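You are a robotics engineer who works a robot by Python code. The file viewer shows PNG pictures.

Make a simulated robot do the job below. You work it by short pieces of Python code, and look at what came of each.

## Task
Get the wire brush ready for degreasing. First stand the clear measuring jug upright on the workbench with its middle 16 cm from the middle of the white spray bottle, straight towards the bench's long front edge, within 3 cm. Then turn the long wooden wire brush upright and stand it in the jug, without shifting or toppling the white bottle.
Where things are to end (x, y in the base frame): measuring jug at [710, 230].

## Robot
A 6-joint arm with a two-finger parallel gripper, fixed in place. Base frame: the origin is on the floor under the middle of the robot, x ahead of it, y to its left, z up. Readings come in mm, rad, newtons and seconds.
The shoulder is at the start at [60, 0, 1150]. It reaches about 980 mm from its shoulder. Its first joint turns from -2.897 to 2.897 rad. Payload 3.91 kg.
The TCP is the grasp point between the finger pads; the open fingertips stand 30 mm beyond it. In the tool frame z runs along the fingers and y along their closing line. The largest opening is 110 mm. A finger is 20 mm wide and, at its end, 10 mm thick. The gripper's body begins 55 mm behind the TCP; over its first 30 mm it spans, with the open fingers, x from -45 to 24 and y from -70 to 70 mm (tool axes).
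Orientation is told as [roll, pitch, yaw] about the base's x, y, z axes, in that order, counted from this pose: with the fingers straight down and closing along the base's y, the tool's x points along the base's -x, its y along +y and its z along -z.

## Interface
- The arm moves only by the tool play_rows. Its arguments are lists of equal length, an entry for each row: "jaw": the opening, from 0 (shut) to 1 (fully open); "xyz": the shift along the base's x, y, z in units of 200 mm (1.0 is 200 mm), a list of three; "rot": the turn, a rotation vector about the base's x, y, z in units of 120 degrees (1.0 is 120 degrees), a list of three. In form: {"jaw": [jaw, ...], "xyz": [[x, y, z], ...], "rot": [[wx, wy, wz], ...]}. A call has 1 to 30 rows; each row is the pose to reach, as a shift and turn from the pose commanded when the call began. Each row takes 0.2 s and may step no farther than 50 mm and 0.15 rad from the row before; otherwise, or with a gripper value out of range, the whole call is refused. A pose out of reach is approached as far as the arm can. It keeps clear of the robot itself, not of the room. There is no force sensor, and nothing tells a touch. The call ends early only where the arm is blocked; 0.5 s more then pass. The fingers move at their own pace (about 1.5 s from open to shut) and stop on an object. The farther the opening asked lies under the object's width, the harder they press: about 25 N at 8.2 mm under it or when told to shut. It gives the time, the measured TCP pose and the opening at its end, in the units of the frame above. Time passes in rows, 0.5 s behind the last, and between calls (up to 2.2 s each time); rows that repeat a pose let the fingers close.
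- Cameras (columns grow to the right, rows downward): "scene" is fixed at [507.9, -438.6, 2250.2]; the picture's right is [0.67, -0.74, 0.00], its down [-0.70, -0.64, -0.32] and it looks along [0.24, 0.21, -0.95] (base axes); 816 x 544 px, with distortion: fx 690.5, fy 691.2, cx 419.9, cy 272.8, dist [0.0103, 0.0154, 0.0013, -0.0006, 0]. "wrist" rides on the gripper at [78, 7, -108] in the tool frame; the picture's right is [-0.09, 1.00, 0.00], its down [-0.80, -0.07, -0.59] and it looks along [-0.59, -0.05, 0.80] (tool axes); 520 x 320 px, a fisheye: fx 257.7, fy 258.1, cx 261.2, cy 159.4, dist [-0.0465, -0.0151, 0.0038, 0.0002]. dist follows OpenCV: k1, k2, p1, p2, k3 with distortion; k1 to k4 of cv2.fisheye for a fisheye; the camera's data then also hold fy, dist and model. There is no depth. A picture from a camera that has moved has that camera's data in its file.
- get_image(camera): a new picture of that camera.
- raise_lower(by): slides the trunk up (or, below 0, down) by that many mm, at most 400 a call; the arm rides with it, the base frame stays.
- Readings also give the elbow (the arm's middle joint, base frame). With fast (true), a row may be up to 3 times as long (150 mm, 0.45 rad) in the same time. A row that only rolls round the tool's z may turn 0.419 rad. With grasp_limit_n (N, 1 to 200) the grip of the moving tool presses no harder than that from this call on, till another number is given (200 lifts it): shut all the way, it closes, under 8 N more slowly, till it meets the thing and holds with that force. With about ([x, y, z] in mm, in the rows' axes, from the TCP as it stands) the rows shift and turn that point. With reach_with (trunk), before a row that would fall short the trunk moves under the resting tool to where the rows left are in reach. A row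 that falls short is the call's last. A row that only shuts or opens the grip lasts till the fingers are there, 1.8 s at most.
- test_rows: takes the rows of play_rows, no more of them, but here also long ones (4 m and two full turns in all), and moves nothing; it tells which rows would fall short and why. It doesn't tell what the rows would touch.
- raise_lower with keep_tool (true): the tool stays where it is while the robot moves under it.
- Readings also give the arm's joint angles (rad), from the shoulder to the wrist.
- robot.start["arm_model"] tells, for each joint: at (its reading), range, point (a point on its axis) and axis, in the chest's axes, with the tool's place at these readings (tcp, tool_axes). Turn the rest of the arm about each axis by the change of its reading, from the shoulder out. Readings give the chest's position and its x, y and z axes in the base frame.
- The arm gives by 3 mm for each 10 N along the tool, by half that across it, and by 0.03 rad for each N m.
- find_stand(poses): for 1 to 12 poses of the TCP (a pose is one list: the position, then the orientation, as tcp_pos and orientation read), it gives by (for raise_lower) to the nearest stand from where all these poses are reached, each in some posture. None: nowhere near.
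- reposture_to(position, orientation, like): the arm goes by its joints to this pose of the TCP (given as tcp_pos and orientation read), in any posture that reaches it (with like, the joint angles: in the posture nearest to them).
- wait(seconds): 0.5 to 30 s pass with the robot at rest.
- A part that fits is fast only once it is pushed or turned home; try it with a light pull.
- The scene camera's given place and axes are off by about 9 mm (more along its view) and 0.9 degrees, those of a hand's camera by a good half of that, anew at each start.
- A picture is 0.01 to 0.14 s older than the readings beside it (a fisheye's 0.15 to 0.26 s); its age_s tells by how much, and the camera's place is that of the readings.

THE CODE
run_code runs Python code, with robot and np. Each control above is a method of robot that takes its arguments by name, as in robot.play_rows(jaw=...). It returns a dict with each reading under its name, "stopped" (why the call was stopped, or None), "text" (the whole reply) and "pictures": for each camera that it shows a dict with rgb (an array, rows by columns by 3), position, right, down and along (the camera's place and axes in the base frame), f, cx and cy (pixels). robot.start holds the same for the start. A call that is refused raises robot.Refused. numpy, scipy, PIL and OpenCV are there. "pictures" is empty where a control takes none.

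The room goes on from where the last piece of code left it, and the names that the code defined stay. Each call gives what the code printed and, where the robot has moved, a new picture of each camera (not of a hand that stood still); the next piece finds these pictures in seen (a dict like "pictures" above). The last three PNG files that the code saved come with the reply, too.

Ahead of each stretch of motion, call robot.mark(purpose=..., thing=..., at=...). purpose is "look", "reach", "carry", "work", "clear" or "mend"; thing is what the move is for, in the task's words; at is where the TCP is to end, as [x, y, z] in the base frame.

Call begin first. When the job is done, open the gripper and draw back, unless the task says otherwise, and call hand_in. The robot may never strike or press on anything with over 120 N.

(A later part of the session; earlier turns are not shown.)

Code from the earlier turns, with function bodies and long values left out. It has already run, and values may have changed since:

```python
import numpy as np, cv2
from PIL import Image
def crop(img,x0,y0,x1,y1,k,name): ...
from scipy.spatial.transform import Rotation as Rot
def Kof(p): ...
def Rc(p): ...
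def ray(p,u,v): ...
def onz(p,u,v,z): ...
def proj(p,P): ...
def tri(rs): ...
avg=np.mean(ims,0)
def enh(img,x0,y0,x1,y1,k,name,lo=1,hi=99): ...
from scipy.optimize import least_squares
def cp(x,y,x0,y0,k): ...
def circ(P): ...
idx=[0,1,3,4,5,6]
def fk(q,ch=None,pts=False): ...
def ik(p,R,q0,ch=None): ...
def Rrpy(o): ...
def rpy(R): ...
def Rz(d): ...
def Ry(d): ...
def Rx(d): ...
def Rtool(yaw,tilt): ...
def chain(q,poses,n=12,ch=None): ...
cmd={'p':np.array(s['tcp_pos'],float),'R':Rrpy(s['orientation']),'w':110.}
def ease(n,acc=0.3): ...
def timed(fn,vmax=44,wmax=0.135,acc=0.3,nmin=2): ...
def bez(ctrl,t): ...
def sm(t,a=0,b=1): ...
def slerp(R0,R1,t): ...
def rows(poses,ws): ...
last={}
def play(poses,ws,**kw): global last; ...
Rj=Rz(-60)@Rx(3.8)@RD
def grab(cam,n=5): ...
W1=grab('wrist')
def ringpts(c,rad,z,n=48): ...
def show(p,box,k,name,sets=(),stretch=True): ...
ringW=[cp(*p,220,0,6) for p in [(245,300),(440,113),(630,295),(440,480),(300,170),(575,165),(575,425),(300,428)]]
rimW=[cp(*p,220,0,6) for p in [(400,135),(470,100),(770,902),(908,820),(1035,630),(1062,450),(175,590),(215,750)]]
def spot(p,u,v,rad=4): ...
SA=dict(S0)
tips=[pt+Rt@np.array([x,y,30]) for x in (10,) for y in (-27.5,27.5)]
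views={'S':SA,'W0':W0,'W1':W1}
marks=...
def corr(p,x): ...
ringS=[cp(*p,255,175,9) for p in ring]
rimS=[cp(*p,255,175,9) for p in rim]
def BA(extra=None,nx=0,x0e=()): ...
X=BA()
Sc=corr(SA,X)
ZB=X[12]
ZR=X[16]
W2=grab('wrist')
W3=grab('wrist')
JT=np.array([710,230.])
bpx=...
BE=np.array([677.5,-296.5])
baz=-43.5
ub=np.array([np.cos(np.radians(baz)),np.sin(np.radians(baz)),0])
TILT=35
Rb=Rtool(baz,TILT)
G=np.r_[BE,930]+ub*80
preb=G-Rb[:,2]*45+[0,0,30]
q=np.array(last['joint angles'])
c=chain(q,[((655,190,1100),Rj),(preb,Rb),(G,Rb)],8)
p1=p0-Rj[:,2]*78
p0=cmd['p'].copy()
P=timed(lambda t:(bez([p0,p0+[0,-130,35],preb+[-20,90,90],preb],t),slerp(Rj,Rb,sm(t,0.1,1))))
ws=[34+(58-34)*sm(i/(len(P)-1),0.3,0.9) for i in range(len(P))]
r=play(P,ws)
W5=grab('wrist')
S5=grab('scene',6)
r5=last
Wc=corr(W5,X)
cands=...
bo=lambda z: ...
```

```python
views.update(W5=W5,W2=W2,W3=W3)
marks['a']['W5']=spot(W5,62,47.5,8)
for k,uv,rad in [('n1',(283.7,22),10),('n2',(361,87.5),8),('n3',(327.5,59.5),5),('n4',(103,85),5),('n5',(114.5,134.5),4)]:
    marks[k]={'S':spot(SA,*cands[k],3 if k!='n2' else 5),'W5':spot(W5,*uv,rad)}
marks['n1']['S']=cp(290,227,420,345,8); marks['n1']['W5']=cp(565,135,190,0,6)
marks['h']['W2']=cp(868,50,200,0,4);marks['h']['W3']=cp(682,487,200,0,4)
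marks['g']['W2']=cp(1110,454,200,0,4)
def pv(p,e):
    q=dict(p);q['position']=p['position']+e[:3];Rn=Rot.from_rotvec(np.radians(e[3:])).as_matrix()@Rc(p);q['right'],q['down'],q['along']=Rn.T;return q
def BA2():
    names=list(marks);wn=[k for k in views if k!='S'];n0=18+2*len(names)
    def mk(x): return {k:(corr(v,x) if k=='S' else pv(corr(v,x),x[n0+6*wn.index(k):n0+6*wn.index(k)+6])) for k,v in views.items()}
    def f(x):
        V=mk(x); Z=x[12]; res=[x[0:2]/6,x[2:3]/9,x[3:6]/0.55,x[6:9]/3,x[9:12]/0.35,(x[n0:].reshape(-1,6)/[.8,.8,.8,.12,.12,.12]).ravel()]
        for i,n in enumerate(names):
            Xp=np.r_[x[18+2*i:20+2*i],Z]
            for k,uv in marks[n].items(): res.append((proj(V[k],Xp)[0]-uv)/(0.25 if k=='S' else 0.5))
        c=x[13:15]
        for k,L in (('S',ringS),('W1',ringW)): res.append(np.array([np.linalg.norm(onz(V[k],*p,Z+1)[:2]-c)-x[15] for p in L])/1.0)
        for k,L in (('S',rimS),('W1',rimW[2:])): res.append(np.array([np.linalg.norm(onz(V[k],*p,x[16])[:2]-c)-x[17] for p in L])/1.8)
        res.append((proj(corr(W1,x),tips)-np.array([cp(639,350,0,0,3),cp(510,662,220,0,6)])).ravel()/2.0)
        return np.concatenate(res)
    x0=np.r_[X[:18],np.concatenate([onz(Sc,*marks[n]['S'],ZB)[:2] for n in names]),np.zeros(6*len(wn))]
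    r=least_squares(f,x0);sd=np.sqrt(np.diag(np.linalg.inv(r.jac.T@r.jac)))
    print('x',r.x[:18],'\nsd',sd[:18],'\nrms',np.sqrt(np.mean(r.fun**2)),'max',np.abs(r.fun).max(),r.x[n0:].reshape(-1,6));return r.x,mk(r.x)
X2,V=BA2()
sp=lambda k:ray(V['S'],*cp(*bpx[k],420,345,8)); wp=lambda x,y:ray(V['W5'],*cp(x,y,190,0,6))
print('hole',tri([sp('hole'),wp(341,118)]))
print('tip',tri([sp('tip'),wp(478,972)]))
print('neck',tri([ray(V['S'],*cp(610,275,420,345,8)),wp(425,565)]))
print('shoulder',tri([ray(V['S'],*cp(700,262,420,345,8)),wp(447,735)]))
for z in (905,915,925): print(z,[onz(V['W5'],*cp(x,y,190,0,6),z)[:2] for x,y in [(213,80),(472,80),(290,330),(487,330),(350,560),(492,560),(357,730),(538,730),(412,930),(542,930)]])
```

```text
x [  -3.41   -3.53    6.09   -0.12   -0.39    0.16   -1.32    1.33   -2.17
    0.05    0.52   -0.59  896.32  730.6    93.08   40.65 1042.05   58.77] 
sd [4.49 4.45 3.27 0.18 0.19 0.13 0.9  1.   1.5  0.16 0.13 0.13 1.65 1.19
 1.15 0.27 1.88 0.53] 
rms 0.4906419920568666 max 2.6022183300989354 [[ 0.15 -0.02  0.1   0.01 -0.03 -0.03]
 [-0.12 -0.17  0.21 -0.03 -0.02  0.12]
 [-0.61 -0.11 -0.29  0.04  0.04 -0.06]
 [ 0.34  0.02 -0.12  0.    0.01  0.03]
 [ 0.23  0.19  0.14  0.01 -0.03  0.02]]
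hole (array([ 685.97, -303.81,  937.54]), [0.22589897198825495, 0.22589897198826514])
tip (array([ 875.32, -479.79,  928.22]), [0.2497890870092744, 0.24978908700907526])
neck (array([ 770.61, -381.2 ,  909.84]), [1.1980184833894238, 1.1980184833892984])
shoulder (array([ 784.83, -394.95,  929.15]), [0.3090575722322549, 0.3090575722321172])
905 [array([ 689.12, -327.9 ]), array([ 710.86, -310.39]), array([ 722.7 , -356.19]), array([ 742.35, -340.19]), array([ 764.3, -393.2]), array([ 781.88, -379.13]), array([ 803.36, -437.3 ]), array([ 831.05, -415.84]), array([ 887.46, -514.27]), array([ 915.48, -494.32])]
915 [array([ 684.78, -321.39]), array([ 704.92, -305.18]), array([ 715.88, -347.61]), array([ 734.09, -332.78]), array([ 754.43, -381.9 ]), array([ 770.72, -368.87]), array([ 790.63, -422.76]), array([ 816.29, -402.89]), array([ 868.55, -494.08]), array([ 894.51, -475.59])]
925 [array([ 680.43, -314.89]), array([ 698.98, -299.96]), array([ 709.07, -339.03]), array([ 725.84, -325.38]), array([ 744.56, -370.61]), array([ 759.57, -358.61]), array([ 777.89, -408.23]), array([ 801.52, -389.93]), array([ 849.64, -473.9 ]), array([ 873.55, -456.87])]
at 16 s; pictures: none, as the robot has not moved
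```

```python
X=X2[:18];ZB=X[12];ZR=X[16];Sc=V['S']
print('rest',tri([ray(Sc,474,288),ray(V['W5'],*cp(1378,480,0,0,3))]),tri([ray(Sc,449,269),ray(V['W5'],*cp(1527,425,0,0,3))]))
baz=-42.8;ub=np.array([np.cos(np.radians(baz)),np.sin(np.radians(baz)),0]);Rb=Rtool(baz,TILT)
G=np.array([737.2,-350.5,932.5])
p0,R0=cmd['p'].copy(),cmd['R'].copy();tg=G-[0.2,1.0,-0.5]
P=timed(lambda t:(bez([p0,tg-Rb[:,2]*22+[0,0,10],tg],t),slerp(R0,Rb,t)),vmax=18)
ws=[58-18*sm(i/(len(P)-1),0.2,1) for i in range(len(P))]
robot.mark(purpose='reach',thing='long wooden wire brush',at=G.tolist())
r=play(P+[P[-1]],ws+[0])
```

```text
rest (array([ 858.82, -240.04,  996.38]), [2.056902348732958, 2.056902348732982]) (array([ 855.22, -182.23,  997.34]), [0.13481215370571725, 0.1348121537057599])
clock: 17.8
tcp_pos: [739.9, -351.6, 932.1]
orientation: [0.002, -0.611, -0.75]
grip_width: 20.1
joint angles: [0.428, 1.012, 0.0, 1.326, -0.71, 0.281, 0.958]
elbow: [387.8, -148.4, 1331.6]
joints allow a turn about the tool's z of: [2.094, -4.014]
trunk travel left (down, up): [-575.0, 35.0]
chest position: [-0.1, -1.1, 1148.8]
chest axes: [[1.0, 0.0, -0.0002], [0.0, 1.0, 0.0], [0.0002, 0.0, 1.0]] | stopped None
err [ 2.9 -0.1 -0.9] [ 0.06 -0.07 -0.11]
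at 18 s; pictures: scene, wrist
```

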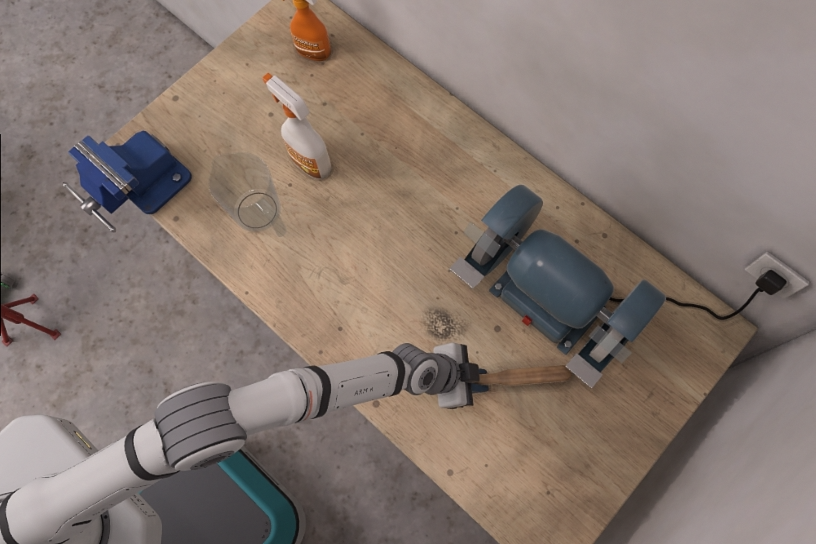

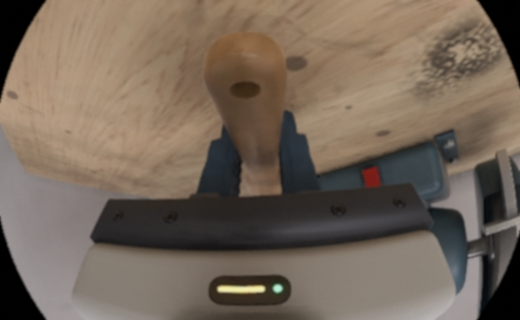

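```python
W6=grab('wrist');r6=last
pG=np.array(r6['tcp_pos']);RG=Rrpy(r6['orientation']);W6['tcp']=(pG,RG)
zb=np.array([0,0,1.]);wb=np.cross(zb,ub)
B0=np.array([738.6,-351.9,932.1])
def bp(u,n,w=0): return RG.T@(B0+ub*u+zb*n+wb*w-pG)
BR=np.array([bp(186,-4),bp(186,-17),bp(180,-36,12),bp(180,-36,-12),bp(65,-36),bp(34,-5.5),bp(-83,5)])
AZ=72;LEAN=19
dv=np.array([np.cos(np.radians(AZ)),np.sin(np.radians(AZ)),0])
Rp=Rtool(AZ-180,TILT-90-LEAN)
foot=np.r_[JT,ZB+4]-dv*5
pF=foot-Rp@BR[0]; print('final',pF,(Rp@BR.T).T+pF-np.r_[JT,0],'rim d',((Rp@BR[5]+pF)-np.r_[JT,0])@dv)
pre=pF+[0,0,172]
p0,R0=cmd['p'].copy(),cmd['R'].copy()
def path(t):
    p=bez([p0,p0-ub*90+[0,0,35],[680,-330,1120],[690,-120,1290],pre+[-5,-70,35],pre],t)
    return p,slerp(R0,Rp,sm(t,0.08,0.98))
P=timed(path,vmax=42,wmax=0.125,acc=0.22)
q=np.array(r6['joint angles']);print(len(P))
for p,R in P:
    qn,e=ik(p,R,q);b=(R@BR.T).T+p
    print(p.round(0),'tip',b[0].round(0),'minz',b[:,2].min().round(0),qn[idx],'dq',np.abs(qn-q).max().round(2),round(e,1));q=qn
print(robot.test_rows(**rows(P,[0]*len(P)))['text'])
print(chain(q,[(pF,Rp),(pF-Rp[:,2]*90,Rp)],3))
```

```text
final [ 689.37  164.03 1074.17] [[  -1.55   -4.76  900.32]
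 [   2.23    6.94  904.55]
 [  18.56   18.48  916.44]
 [  -4.28   25.88  916.39]
 [  -4.64  -13.38 1025.15]
 [ -16.68  -50.4  1044.52]
 [ -31.71  -96.02 1151.72]] rim d -53.088003275410244
25
[ 733. -348.  935.] tip [ 868. -474.  931.] minz 899.0 [ 0.43  0.99  1.36 -0.74  0.27  0.98] dq 0.03 0.0
[ 726. -341.  941.] tip [ 861. -468.  937.] minz 905.0 [ 0.42  0.96  1.4  -0.78  0.26  1.03] dq 0.05 0.0
[ 715. -331.  955.] tip [ 850. -458.  950.] minz 918.0 [ 0.41  0.91  1.47 -0.83  0.26  1.09] dq 0.07 0.0
[ 703. -319.  979.] tip [ 837. -447.  971.] minz 939.0 [ 0.41  0.84  1.53 -0.71  0.28  0.99] dq 0.12 0.0
[ 694. -304. 1013.] tip [ 824. -435.  990.] minz 958.0 [ 0.41  0.77  1.53 -0.39  0.37  0.74] dq 0.31 0.0
[ 689. -288. 1044.] tip [ 812. -421. 1004.] minz 973.0 [ 0.4   0.72  1.5  -0.16  0.5   0.59] dq 0.23 0.0
[ 687. -272. 1071.] tip [ 803. -405. 1013.] minz 983.0 [ 0.4   0.69  1.46 -0.02  0.65  0.54] dq 0.14 0.0
[ 686. -255. 1096.] tip [ 794. -385. 1020.] minz 991.0 [0.4  0.67 1.41 0.08 0.78 0.53] dq 0.14 0.0
[ 685. -236. 1118.] tip [ 785. -362. 1025.] minz 998.0 [0.4  0.66 1.36 0.17 0.91 0.55] dq 0.13 0.0
[ 684. -217. 1138.] tip [ 776. -336. 1030.] minz 1005.0 [0.4  0.65 1.32 0.25 1.03 0.59] dq 0.12 0.0
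[ 684. -196. 1157.] tip [ 768. -306. 1034.] minz 1012.0 [0.39 0.65 1.28 0.33 1.13 0.64] dq 0.1 0.0
[ 684. -174. 1175.] tip [ 760. -273. 1038.] minz 1018.0 [0.39 0.64 1.25 0.41 1.22 0.69] dq 0.09 0.0
[ 685. -151. 1191.] tip [ 752. -237. 1042.] minz 1026.0 [0.38 0.64 1.23 0.49 1.29 0.75] dq 0.08 0.0
[ 685. -126. 1206.] tip [ 744. -198. 1046.] minz 1034.0 [0.37 0.63 1.23 0.58 1.34 0.82] dq 0.09 0.0
[ 685. -100. 1220.] tip [ 737. -157. 1051.] minz 1042.0 [0.36 0.62 1.24 0.67 1.38 0.88] dq 0.09 0.0
[ 686.  -73. 1232.] tip [ 730. -112. 1057.] minz 1052.0 [0.34 0.61 1.27 0.77 1.4  0.94] dq 0.1 0.0
[ 686.  -43. 1243.] tip [ 724.  -65. 1063.] minz 1061.0 [0.31 0.59 1.3  0.87 1.4  0.99] dq 0.1 0.0
[ 686.  -11. 1251.] tip [ 719.  -16. 1069.] minz 1069.0 [0.29 0.57 1.35 0.98 1.39 1.04] dq 0.11 0.0
[ 687.   23. 1258.] tip [ 714.   38. 1075.] minz 1075.0 [0.25 0.56 1.41 1.09 1.36 1.07] dq 0.11 0.0
[ 687.   61. 1262.] tip [ 711.   95. 1081.] minz 1081.0 [0.2  0.54 1.48 1.21 1.32 1.09] dq 0.12 0.0
[ 687.   99. 1262.] tip [ 708.  147. 1084.] minz 1084.0 [0.15 0.53 1.54 1.33 1.28 1.09] dq 0.12 0.0
[ 688.  129. 1258.] tip [ 708.  186. 1082.] minz 1082.0 [0.1  0.53 1.58 1.41 1.24 1.08] dq 0.08 0.0
[ 689.  148. 1253.] tip [ 708.  209. 1079.] minz 1079.0 [0.07 0.53 1.6  1.45 1.22 1.07] dq 0.04 0.0
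[ 689.  159. 1249.] tip [ 708.  220. 1075.] minz 1075.0 [0.05 0.54 1.6  1.47 1.2  1.06] dq 0.02 0.0
[ 689.  164. 1246.] tip [ 708.  225. 1072.] minz 1072.0 [0.04 0.54 1.6  1.47 1.19 1.05] dq 0.01 0.0
every row is in reach
[[0.04 0.61 0.   1.65 1.52 1.18 0.92 0.  ]
 [0.04 0.7  0.   1.68 1.57 1.18 0.8  0.  ]
 [0.04 0.8  0.   1.68 1.61 1.18 0.69 0.  ]
 [0.09 0.77 0.   1.71 1.57 1.21 0.69 0.  ]
 [0.14 0.75 0.   1.73 1.53 1.24 0.69 0.  ]
 [0.19 0.73 0.   1.75 1.49 1.28 0.7  0.  ]]
at 18 s; pictures: scene, wrist
```

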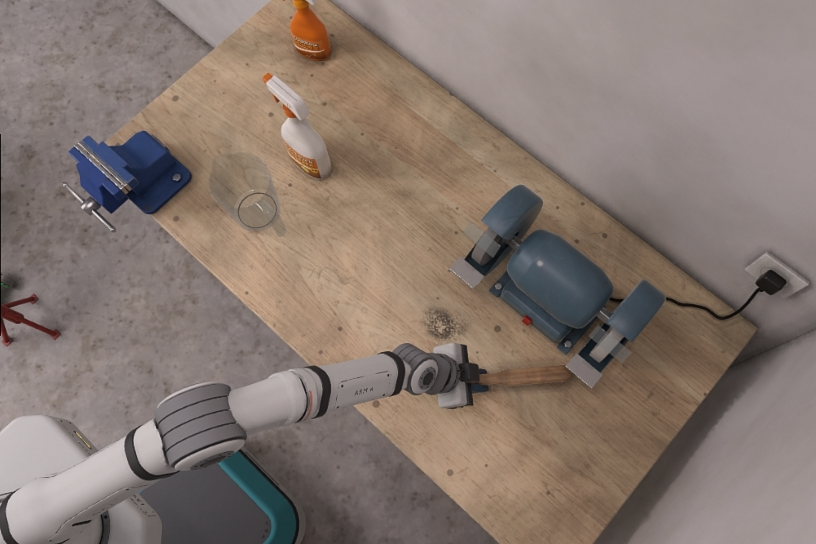

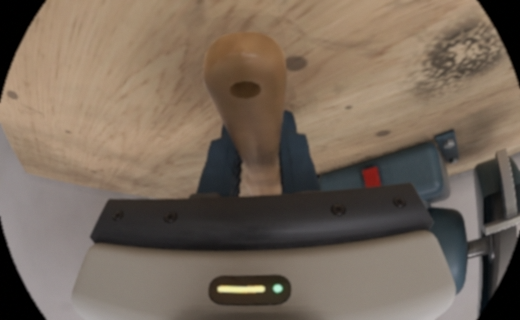

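```python
def path(t):
    p=bez([p0,p0-ub*95+[0,0,45],[665,-315,1110],[690,-120,1290],pre+[-5,-70,35],pre],t)
    return p,slerp(R0,Rp,sm(t,0.07,0.98))
P=timed(path,vmax=42,wmax=0.125,acc=0.24)
print(len(P),[((R@BR[0])+p).round(0) for p,R in P[:6]])
robot.mark(purpose='carry',thing='long wooden wire brush',at=pF.tolist())
r=play(P,0)
```

```text
25 [array([ 869., -474.,  932.]), array([ 862., -468.,  937.]), array([ 851., -459.,  949.]), array([ 837., -447.,  967.]), array([ 822., -435.,  985.]), array([ 809., -420.,  999.])]
clock: 23.2
tcp_pos: [691.3, 163.7, 1243.7]
orientation: [-0.001, 1.29, -1.885]
grip_width: 19.9
joint angles: [0.04, 0.548, 0.0, 1.602, 1.473, 1.192, 1.049]
elbow: [298.3, -10.0, 1474.4]
joints allow a turn about the tool's z of: [1.92, -4.014]
trunk travel left (down, up): [-575.0, 35.0]
chest position: [-0.1, -1.1, 1148.8]
chest axes: [[1.0, 0.0, -0.0003], [0.0, 1.0, -0.0001], [0.0003, 0.0001, 1.0]] | stopped None
err [ 1.93 -0.33 -2.47] [-0.08  0.04  0.05]
at 23 s; pictures: scene, wrist
```

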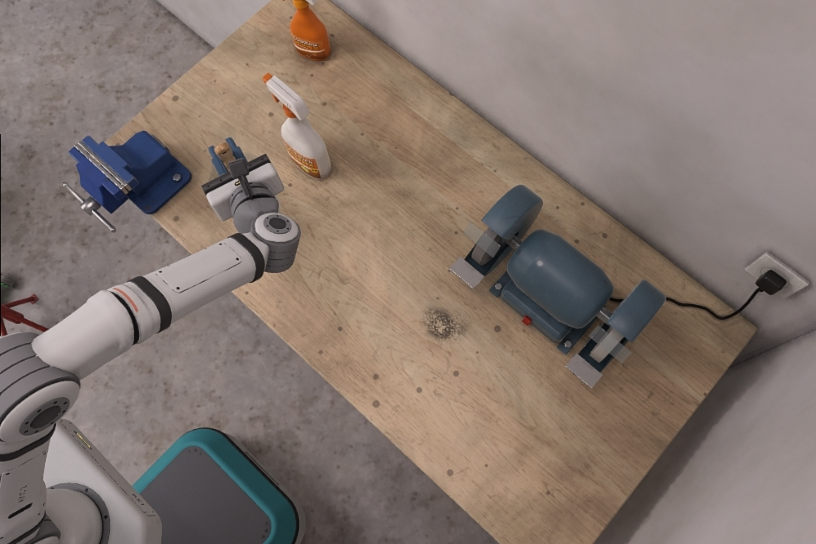

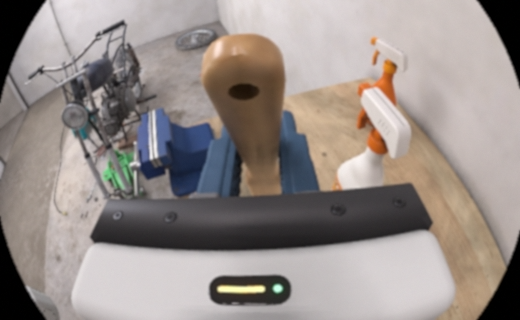

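```python
W7=grab('wrist');S7=grab('scene',3);r7=last
p7=np.array(r7['tcp_pos']);R7=Rrpy(r7['orientation'])
h6=spot(W6,245,89,16);h7=spot(W7,243,91.5,16);print(h6,h7)
Ht=bp(-71.5,5.4);C6=corr(W6,X);C7=corr(W7,X)
print('pred',proj(C6,RG@Ht+pG),proj(C7,R7@Ht+p7))
piv=np.array([0,0,9.])
for a in (-2,-1,1,2):
    Hh=Ry(a)@(Ht-piv)+piv;T=Ry(a)@(BR[0]-piv)+piv
    print(a,proj(C7,R7@Hh+p7)-proj(C7,R7@Ht+p7),'tip shift',R7@(T-BR[0]))
im=np.hstack([cv2.resize(w['rgb'][10:210,170:340].astype(np.uint8),None,fx=4,fy=4,interpolation=cv2.INTER_CUBIC) for w in (W6,W7)]);Image.fromarray(im).save('a.png')
show(corr(S7,X),(185,120,315,255),7,'b.png',[((R7@BR.T).T+p7,(255,0,0)),(ringpts(JT,X[17],ZR),(0,255,0))],False)
```

```text
(np.float64(244.26706822753175), np.float64(88.5869342024806)) (np.float64(243.11961247296688), np.float64(90.98419070901683))
pred [[237.67  80.91]] [[238.92  89.18]]
-2 [[-0.2  -9.08]] tip shift [-1.85 -5.72 -1.82]
-1 [[-0.11 -4.61]] tip shift [-0.92 -2.85 -0.94]
1 [[0.13 4.73]] tip shift [0.92 2.84 0.99]
2 [[0.28 9.58]] tip shift [1.83 5.66 2.03]
at 23 s; pictures: a.png, b.png
```

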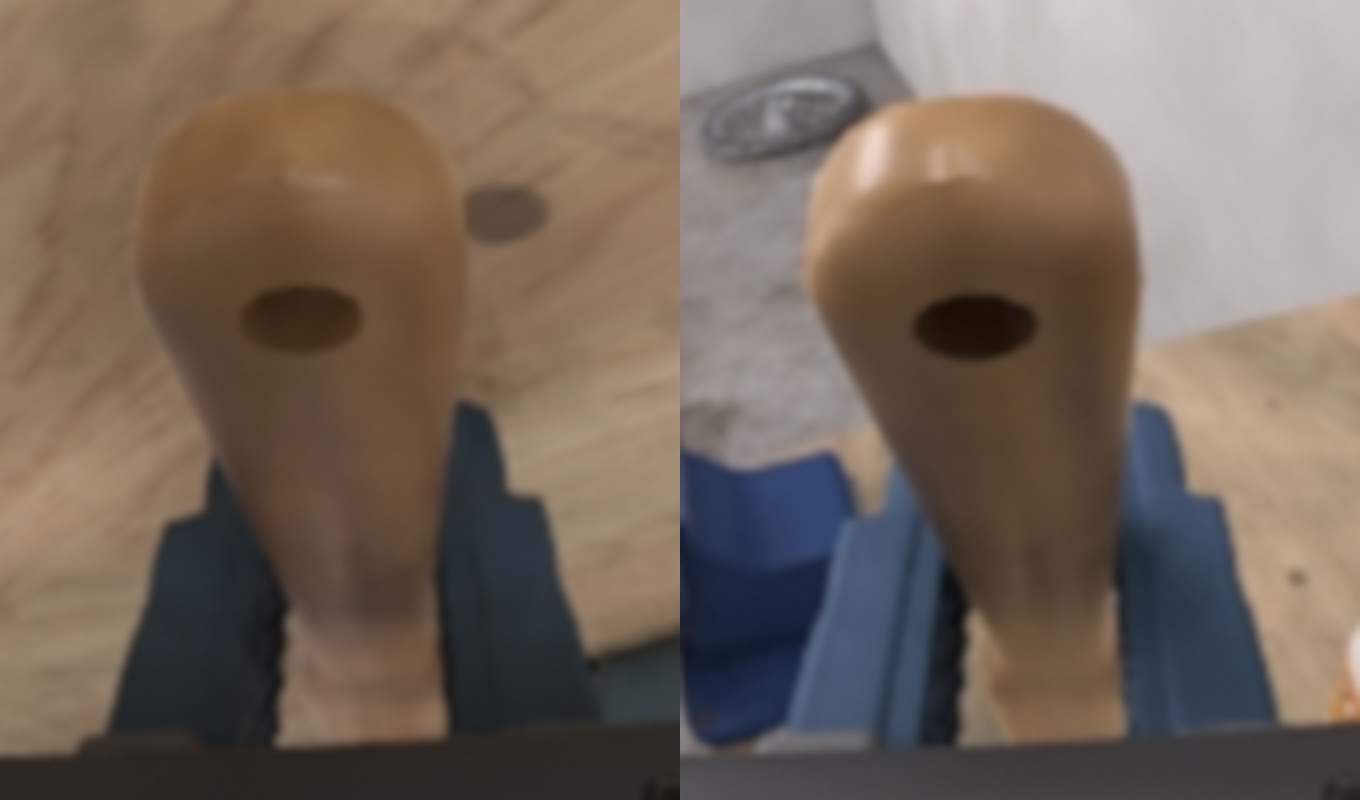

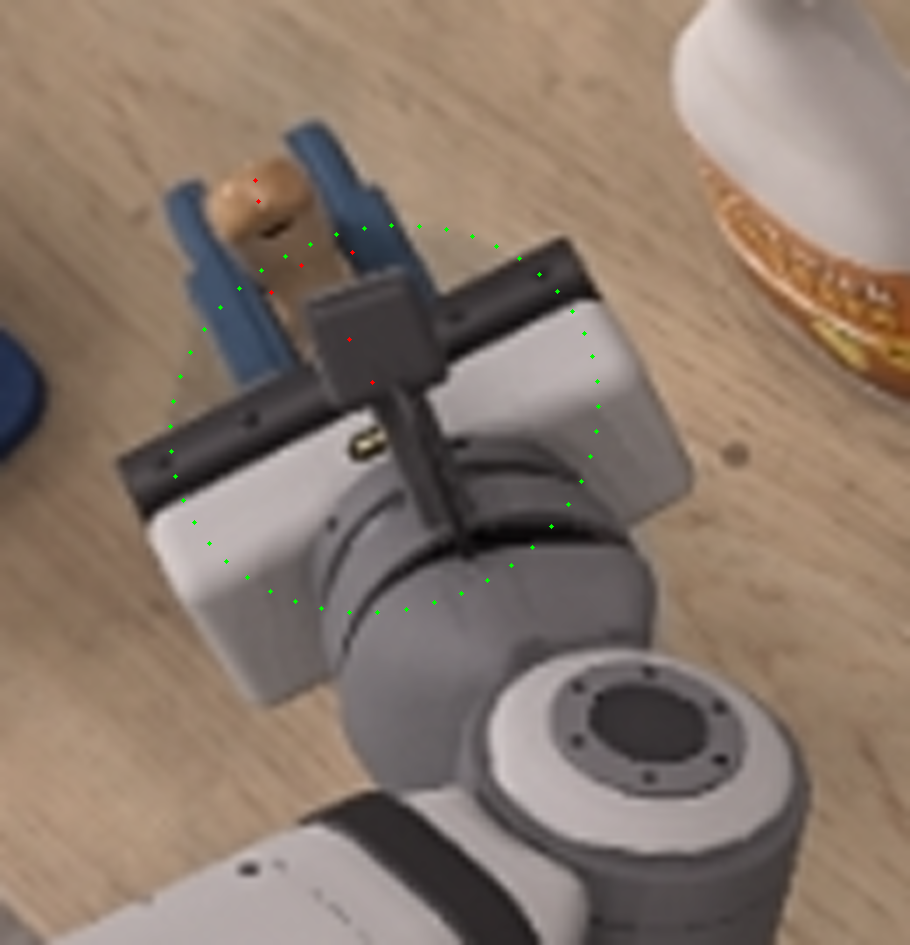

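```python
Sc=corr(SA,X)
ring2=[(347,610),(500,465),(652,595),(490,741),(390,512),(612,505),(610,692),(385,700)]
cj,_=circ([onz(Sc,*cp(*p,195,135,8),ZB+1) for p in ring2]);print(cj)
BR2=np.array([Ry(0.5)@(b-piv)+piv for b in BR])
JN=cj[:2]
foot=np.r_[JN,ZB+3.5]-dv*5
pF=foot-Rp@BR2[0];print(pF,'rim d',((Rp@BR2[5]+pF)-np.r_[JN,0])@dv)
tg=pF-np.array([1.0,0,-1.2])
p0=cmd['p'].copy()
P=timed(lambda t:(bez([p0,(p0+tg)/2+dv*6,tg+[0,0,30]+dv*6,tg],t),Rp),vmax=24,acc=0.45)
print(np.array([p for p,R in P]))
robot.mark(purpose='carry',thing='long wooden wire brush',at=pF.tolist())
r=play(P,0)
```

```text
[709.48 228.99  40.15]
[ 688.39  161.6  1073.18] rim d -54.34454086939351
[[ 689.4   164.21 1242.74]
 [ 689.47  164.54 1236.07]
 [ 689.56  165.09 1223.98]
 [ 689.65  165.79 1206.07]
 [ 689.68  166.43 1183.86]
 [ 689.6   166.75 1160.15]
 [ 689.36  166.59 1136.44]
 [ 688.94  165.82 1114.23]
 [ 688.42  164.55 1096.36]
 [ 687.93  163.2  1084.34]
 [ 687.59  162.2  1077.75]
 [ 687.39  161.6  1074.38]]
clock: 26.0
tcp_pos: [689.4, 162.5, 1078.9]
orientation: [0.005, 1.3, -1.879]
grip_width: 19.9
joint angles: [0.045, 0.798, 0.0, 1.682, 1.611, 1.194, 0.689]
elbow: [372.7, -15.5, 1401.8]
joints allow a turn about the tool's z of: [2.269, -3.665]
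trunk travel left (down, up): [-575.0, 35.0]
chest position: [-0.4, 0.9, 1150.3]
chest axes: [[1.0, 0.0, 0.0008], [0.0, 1.0, 0.0003], [-0.0008, -0.0003, 1.0]] | stopped None
err [2.01 0.9  4.52] [ 0.44 -0.22  0.07]
at 26 s; pictures: scene, wrist
```

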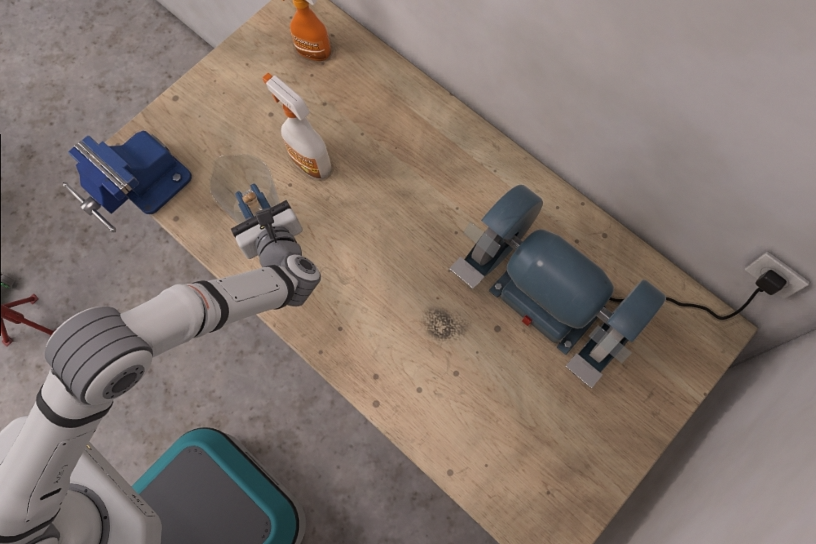

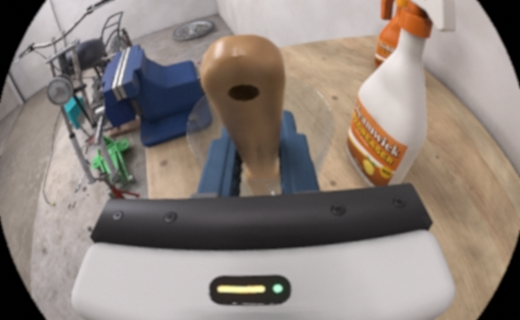

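```python
W8=grab('wrist');S8=grab('scene',4);r8=last
p8=np.array(r8['tcp_pos']);R8=Rrpy(r8['orientation'])
print(spot(W8,243,92,16),h7)
print((R8@BR2.T).T+p8)
show(corr(W8,X),(150,20,390,210),5,'a.png',[(ringpts(JN,X[17],ZR),(0,255,0))],False)
show(corr(S8,X),(195,135,325,275),7,'b.png',[(ringpts(JN,X[17],ZR),(0,255,0)),(ringpts(JN,49,ZB),(255,0,0))],False)
```

```text
(np.float64(243.32264127922122), np.float64(92.10320959481875)) (np.float64(243.11961247296688), np.float64(90.98419070901683))
[[ 709.54  226.48  906.1 ]
 [ 713.28  238.11  910.55]
 [ 729.51  249.48  922.73]
 [ 706.67  256.85  922.64]
 [ 705.64  215.87 1030.75]
 [ 693.52  178.52 1049.45]
 [ 677.84  131.18 1155.81]]
at 26 s; pictures: a.png, b.png
```

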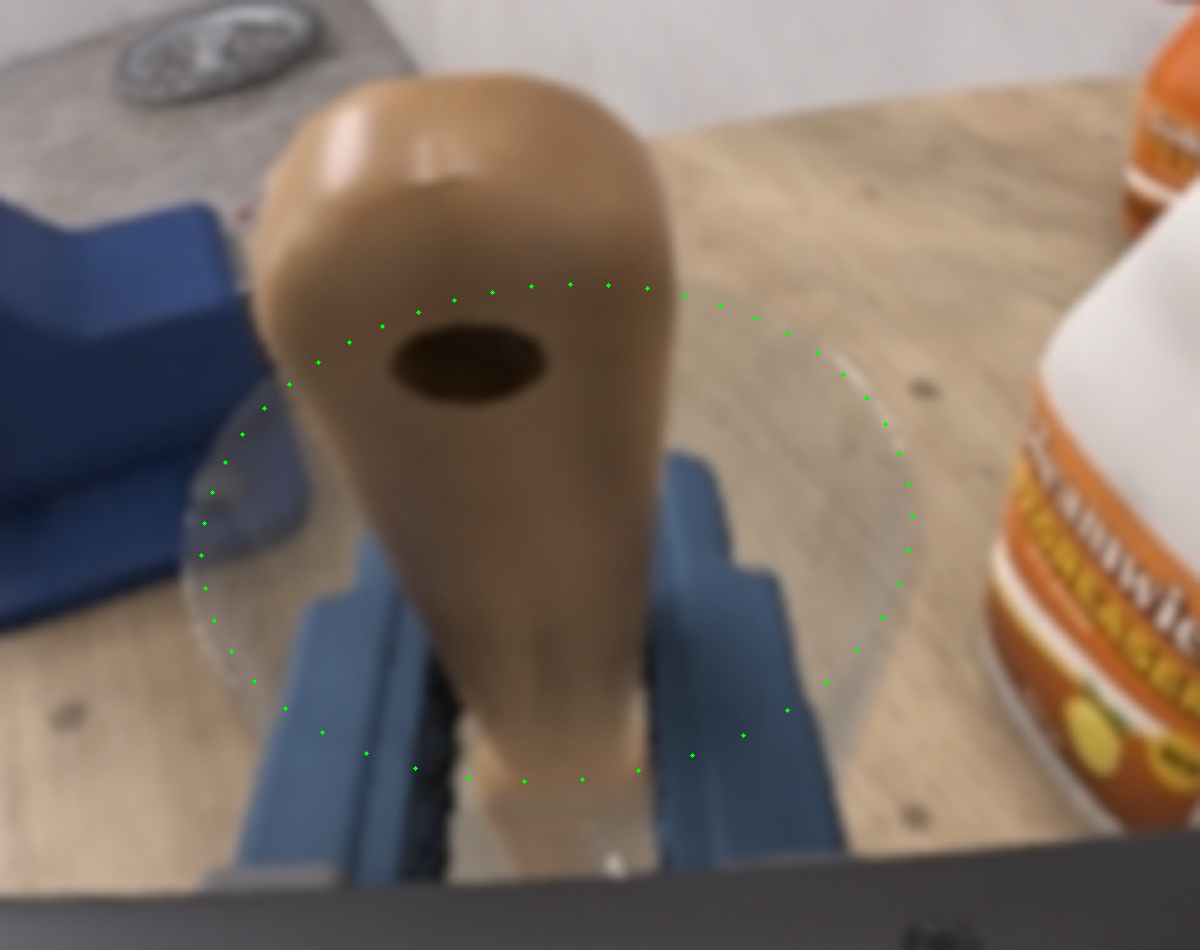

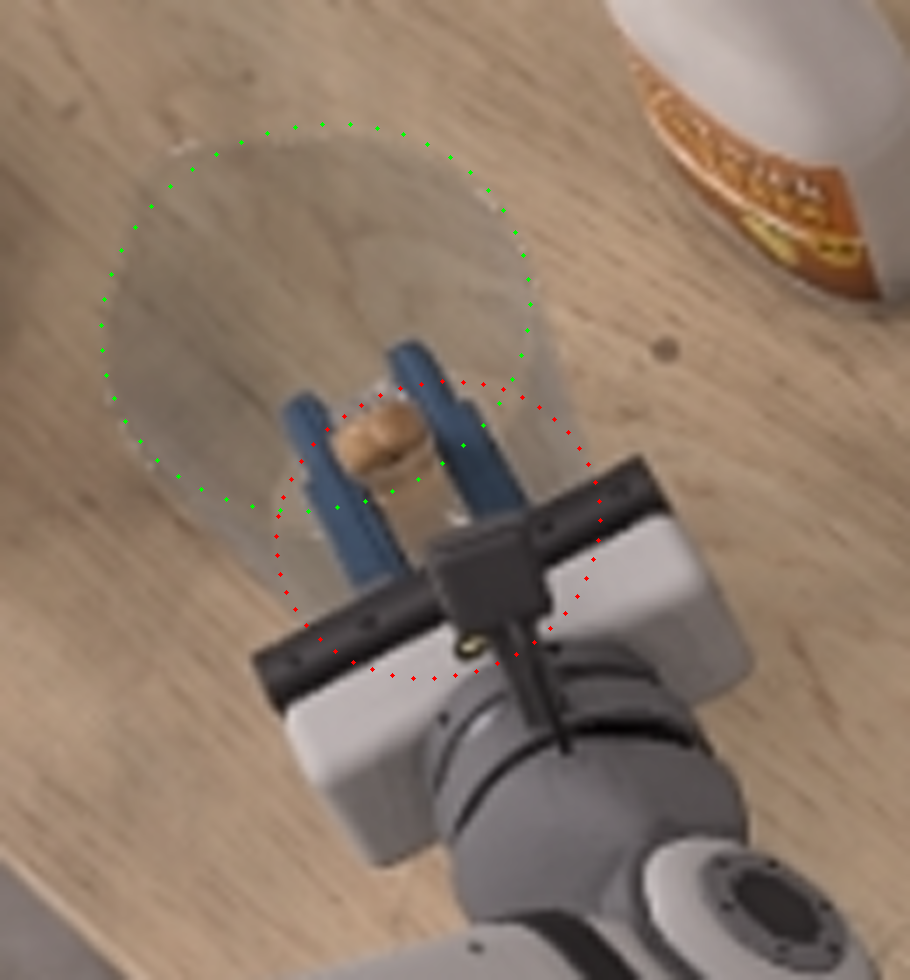

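```python
p0=cmd['p']+[0,0,4.5];p1=p0-Rp[:,2]*140+[0,0,10]
Pr=timed(lambda t:(bez([p0,p0-Rp[:,2]*80,p1],t),Rp),vmax=34)
P=[(p0,Rp),(p0,Rp)]+Pr
ws=[0,48]+[48+62*sm(i/(len(Pr)-1),0,1) for i in range(len(Pr))]
robot.mark(purpose='clear',thing='long wooden wire brush',at=p1.tolist())
r=play(P,ws)
```

```text
clock: 28.4
tcp_pos: [647.5, 32.5, 1126.6]
orientation: [-0.001, 1.291, -1.891]
grip_width: 109.8
joint angles: [0.286, 0.672, 0.0, 1.763, 1.41, 1.337, 0.731]
elbow: [326.0, -77.6, 1440.1]
joints allow a turn about the tool's z of: [2.269, -3.665]
trunk travel left (down, up): [-575.0, 35.0]
chest position: [0.7, 0.4, 1150.7]
chest axes: [[1.0, 0.0, -0.0001], [0.0, 1.0, 0.0001], [0.0001, -0.0001, 1.0]] | stopped None
err [ 1.7  -1.11 -0.87] [-0.02  0.02 -0.29]
at 28 s; pictures: scene, wrist
```

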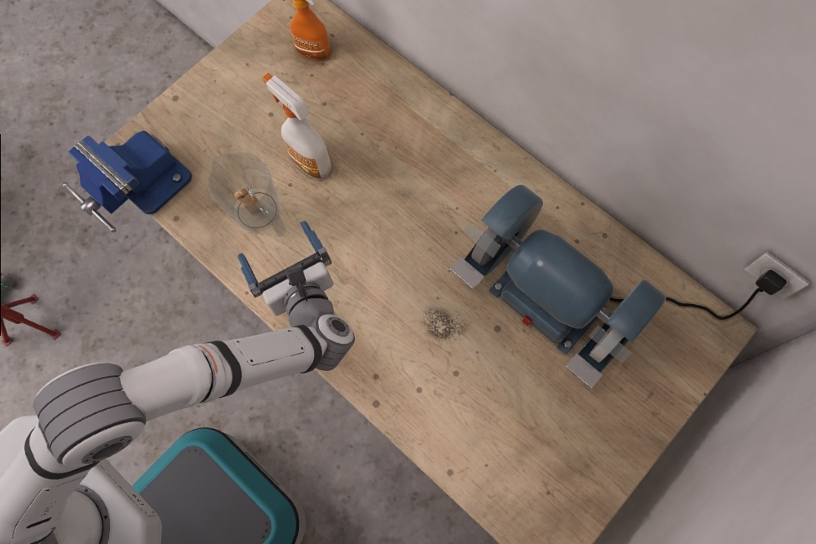

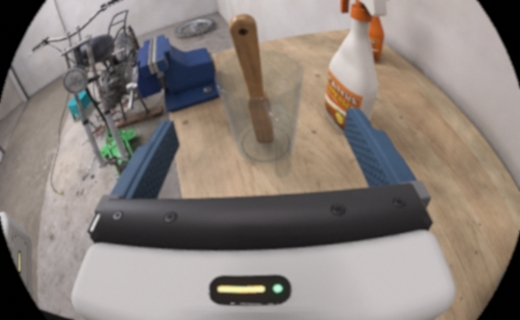

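```python
W9=grab('wrist');S9=grab('scene',4)
robot.wait(seconds=4)
W10=grab('wrist');S10=grab('scene',6)
print('hole before/after',spot(W9,243,31,6),spot(W10,243,31,6))
C=corr(W10,X);SS=corr(S10,X)
show(C,(190,0,400,190),5,'a.png',[(ringpts(JN,X[17],ZR),(0,255,0)),(ringpts(JN,X[15],ZB+1),(255,0,0))],False)
show(SS,(195,135,305,255),8,'b.png',[(ringpts(JT,X[17],ZR),(0,255,0)),(ringpts(JT,X[15],ZB+1),(255,0,0))],False)
d=np.clip(np.abs(S10['rgb']-avg).mean(2)*5,0,255).astype(np.uint8);Image.fromarray(d).save('c.png')
```

```text
hole before/after (np.float64(242.2936731087674), np.float64(31.393538635934252)) (np.float64(243.11406052190958), np.float64(31.128782619349042))
at 32 s; pictures: scene, wrist, a.png, b.png, c.png
```

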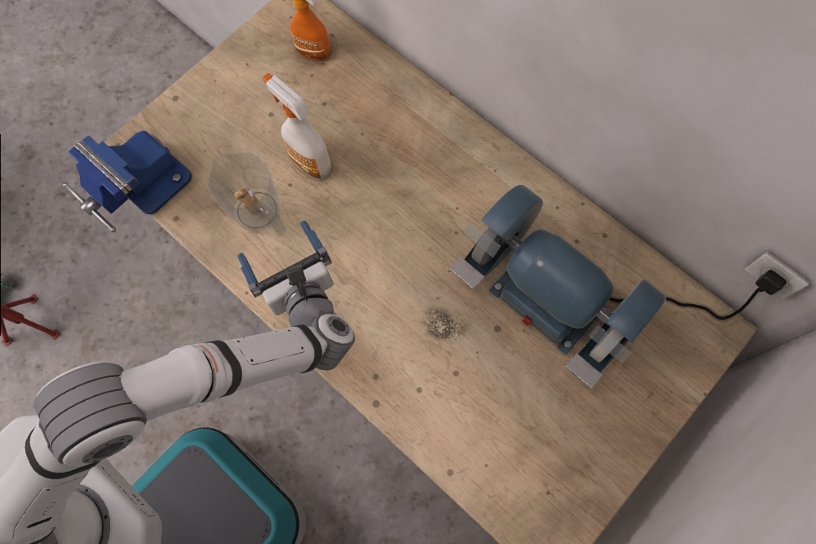

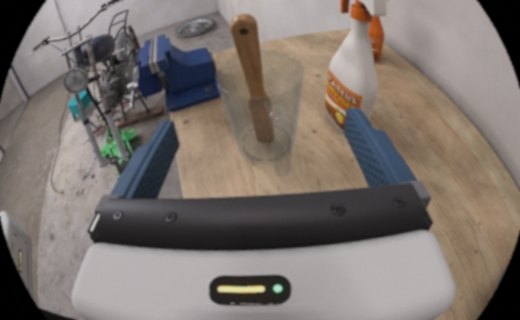

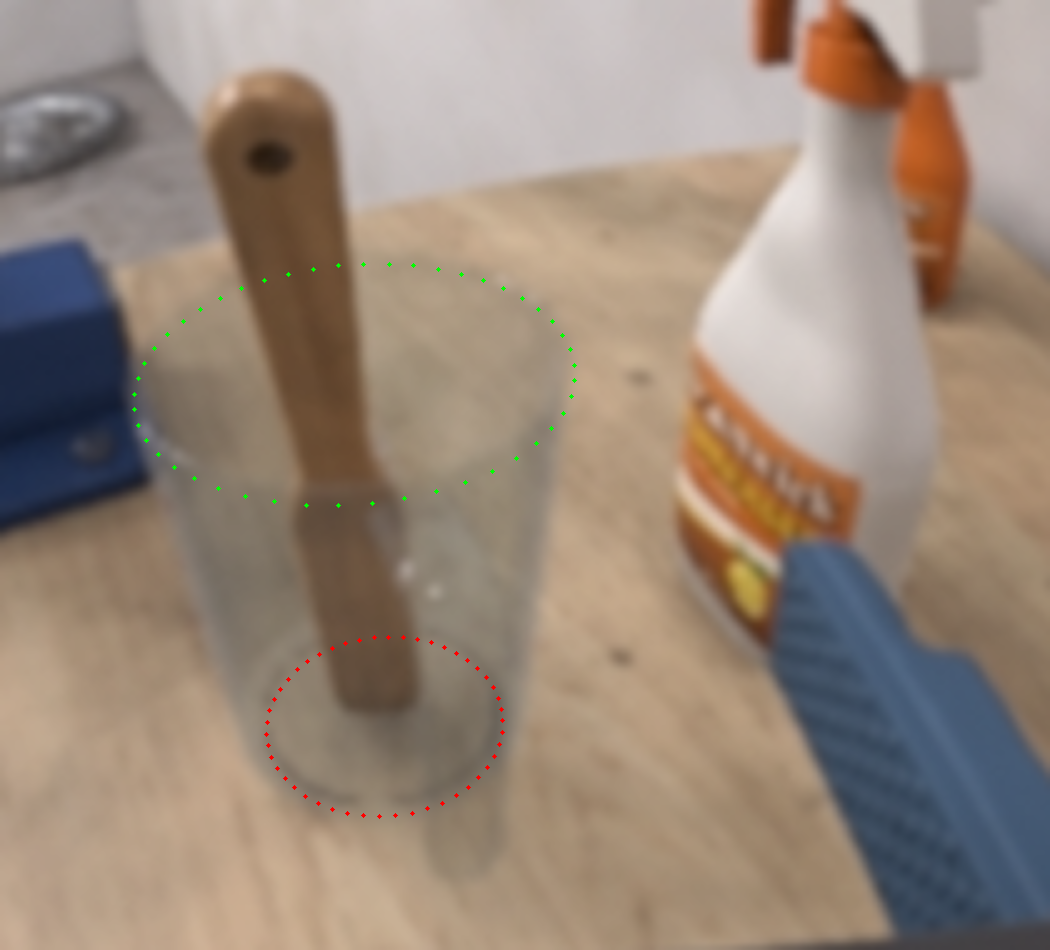

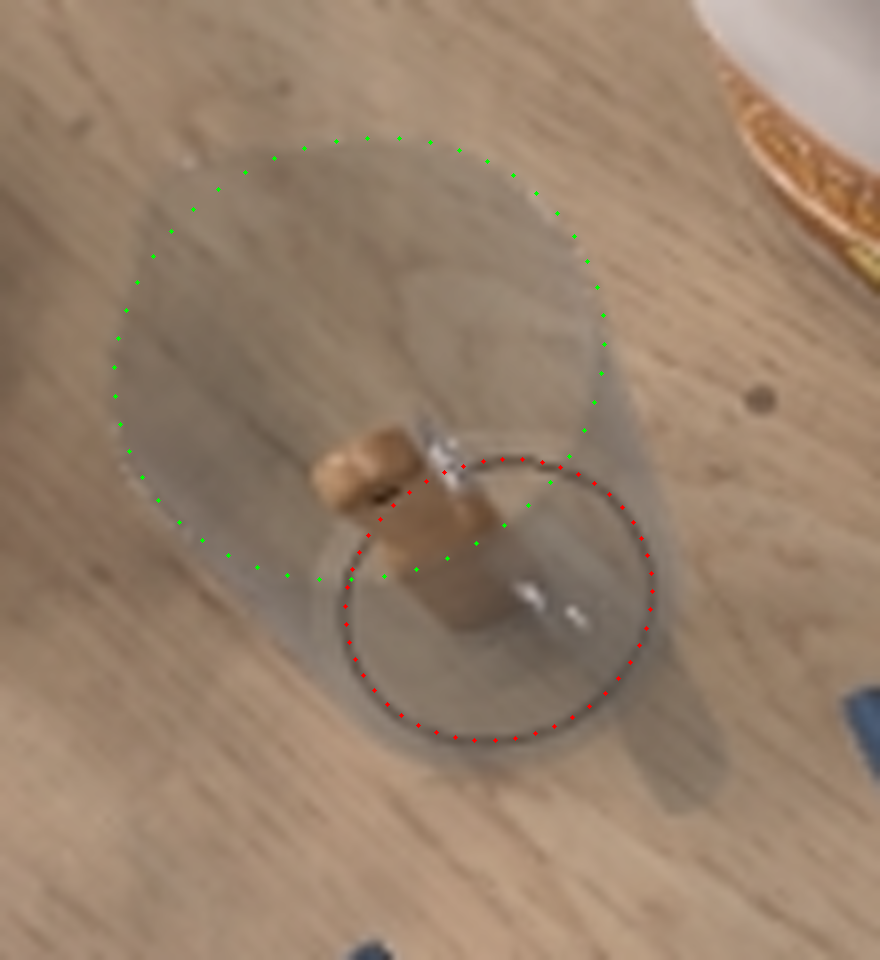

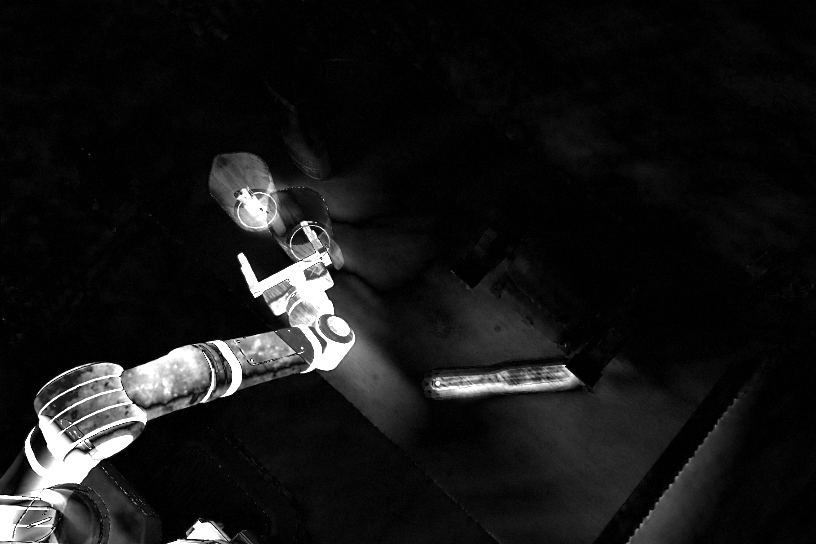

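```python
for i in range(3):
    robot.wait(seconds=2);w=grab('wrist',2);print(np.array(spot(w,243,31,6)))
H,e=tri([ray(C,*cp(269,158,190,0,5)),ray(SS,*cp(384,494,195,135,8))]);F=onz(C,*cp(378,712,190,0,5),ZB+5)
print(H,e,F,'len',np.linalg.norm(H-F),'lean',np.degrees(np.arccos((H-F)[2]/np.linalg.norm(H-F))))
print('jug',circ([onz(SS,*cp(*p,195,135,8),ZB+1) for p in [(341,610),(510,459),(654,595),(490,741),(385,512),(615,503),(612,690),(383,703)]]))
print('front edge',[onz(SS,u,v,ZB) for u,v in [(330,384),(499,543),(160,222)]])
```

```text
[243.08  31.12]
[243.12  31.11]
[243.1   31.14]
[ 673.46  144.23 1146.  ] [0.04683850628529574, 0.04683850628525167] [708.   230.19 901.32] len 261.6253225735929 lean 20.73721658059321
jug (array([709.62, 229.74,  41.  ]), np.float64(0.5313470531470017))
front edge [array([ 549.56, -145.9 ,  896.32]), array([ 550.26, -576.32,  896.32]), array([553.18, 361.34, 896.32])]
at 38 s; pictures: scene, wrist
```

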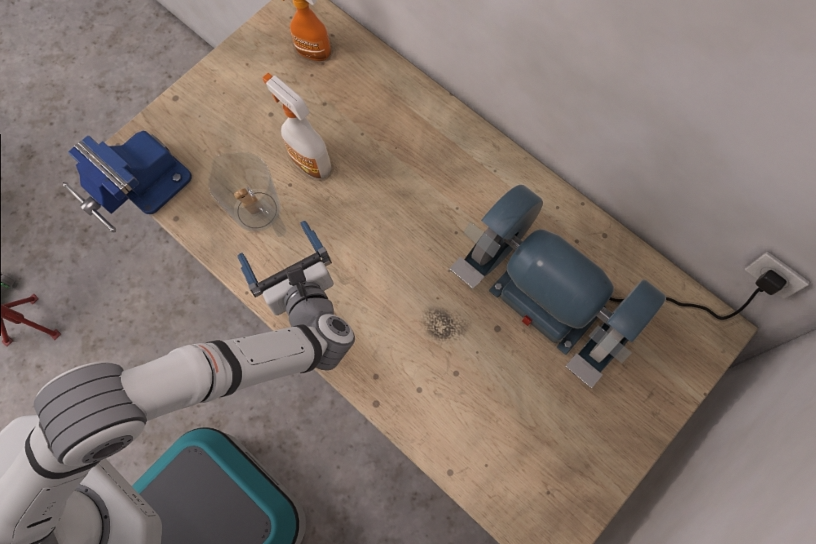

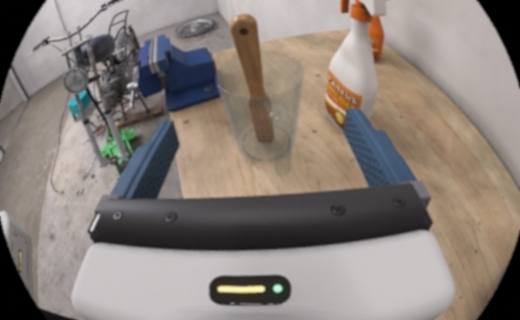

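Request:
hand_in()

```text
Handed in.
```

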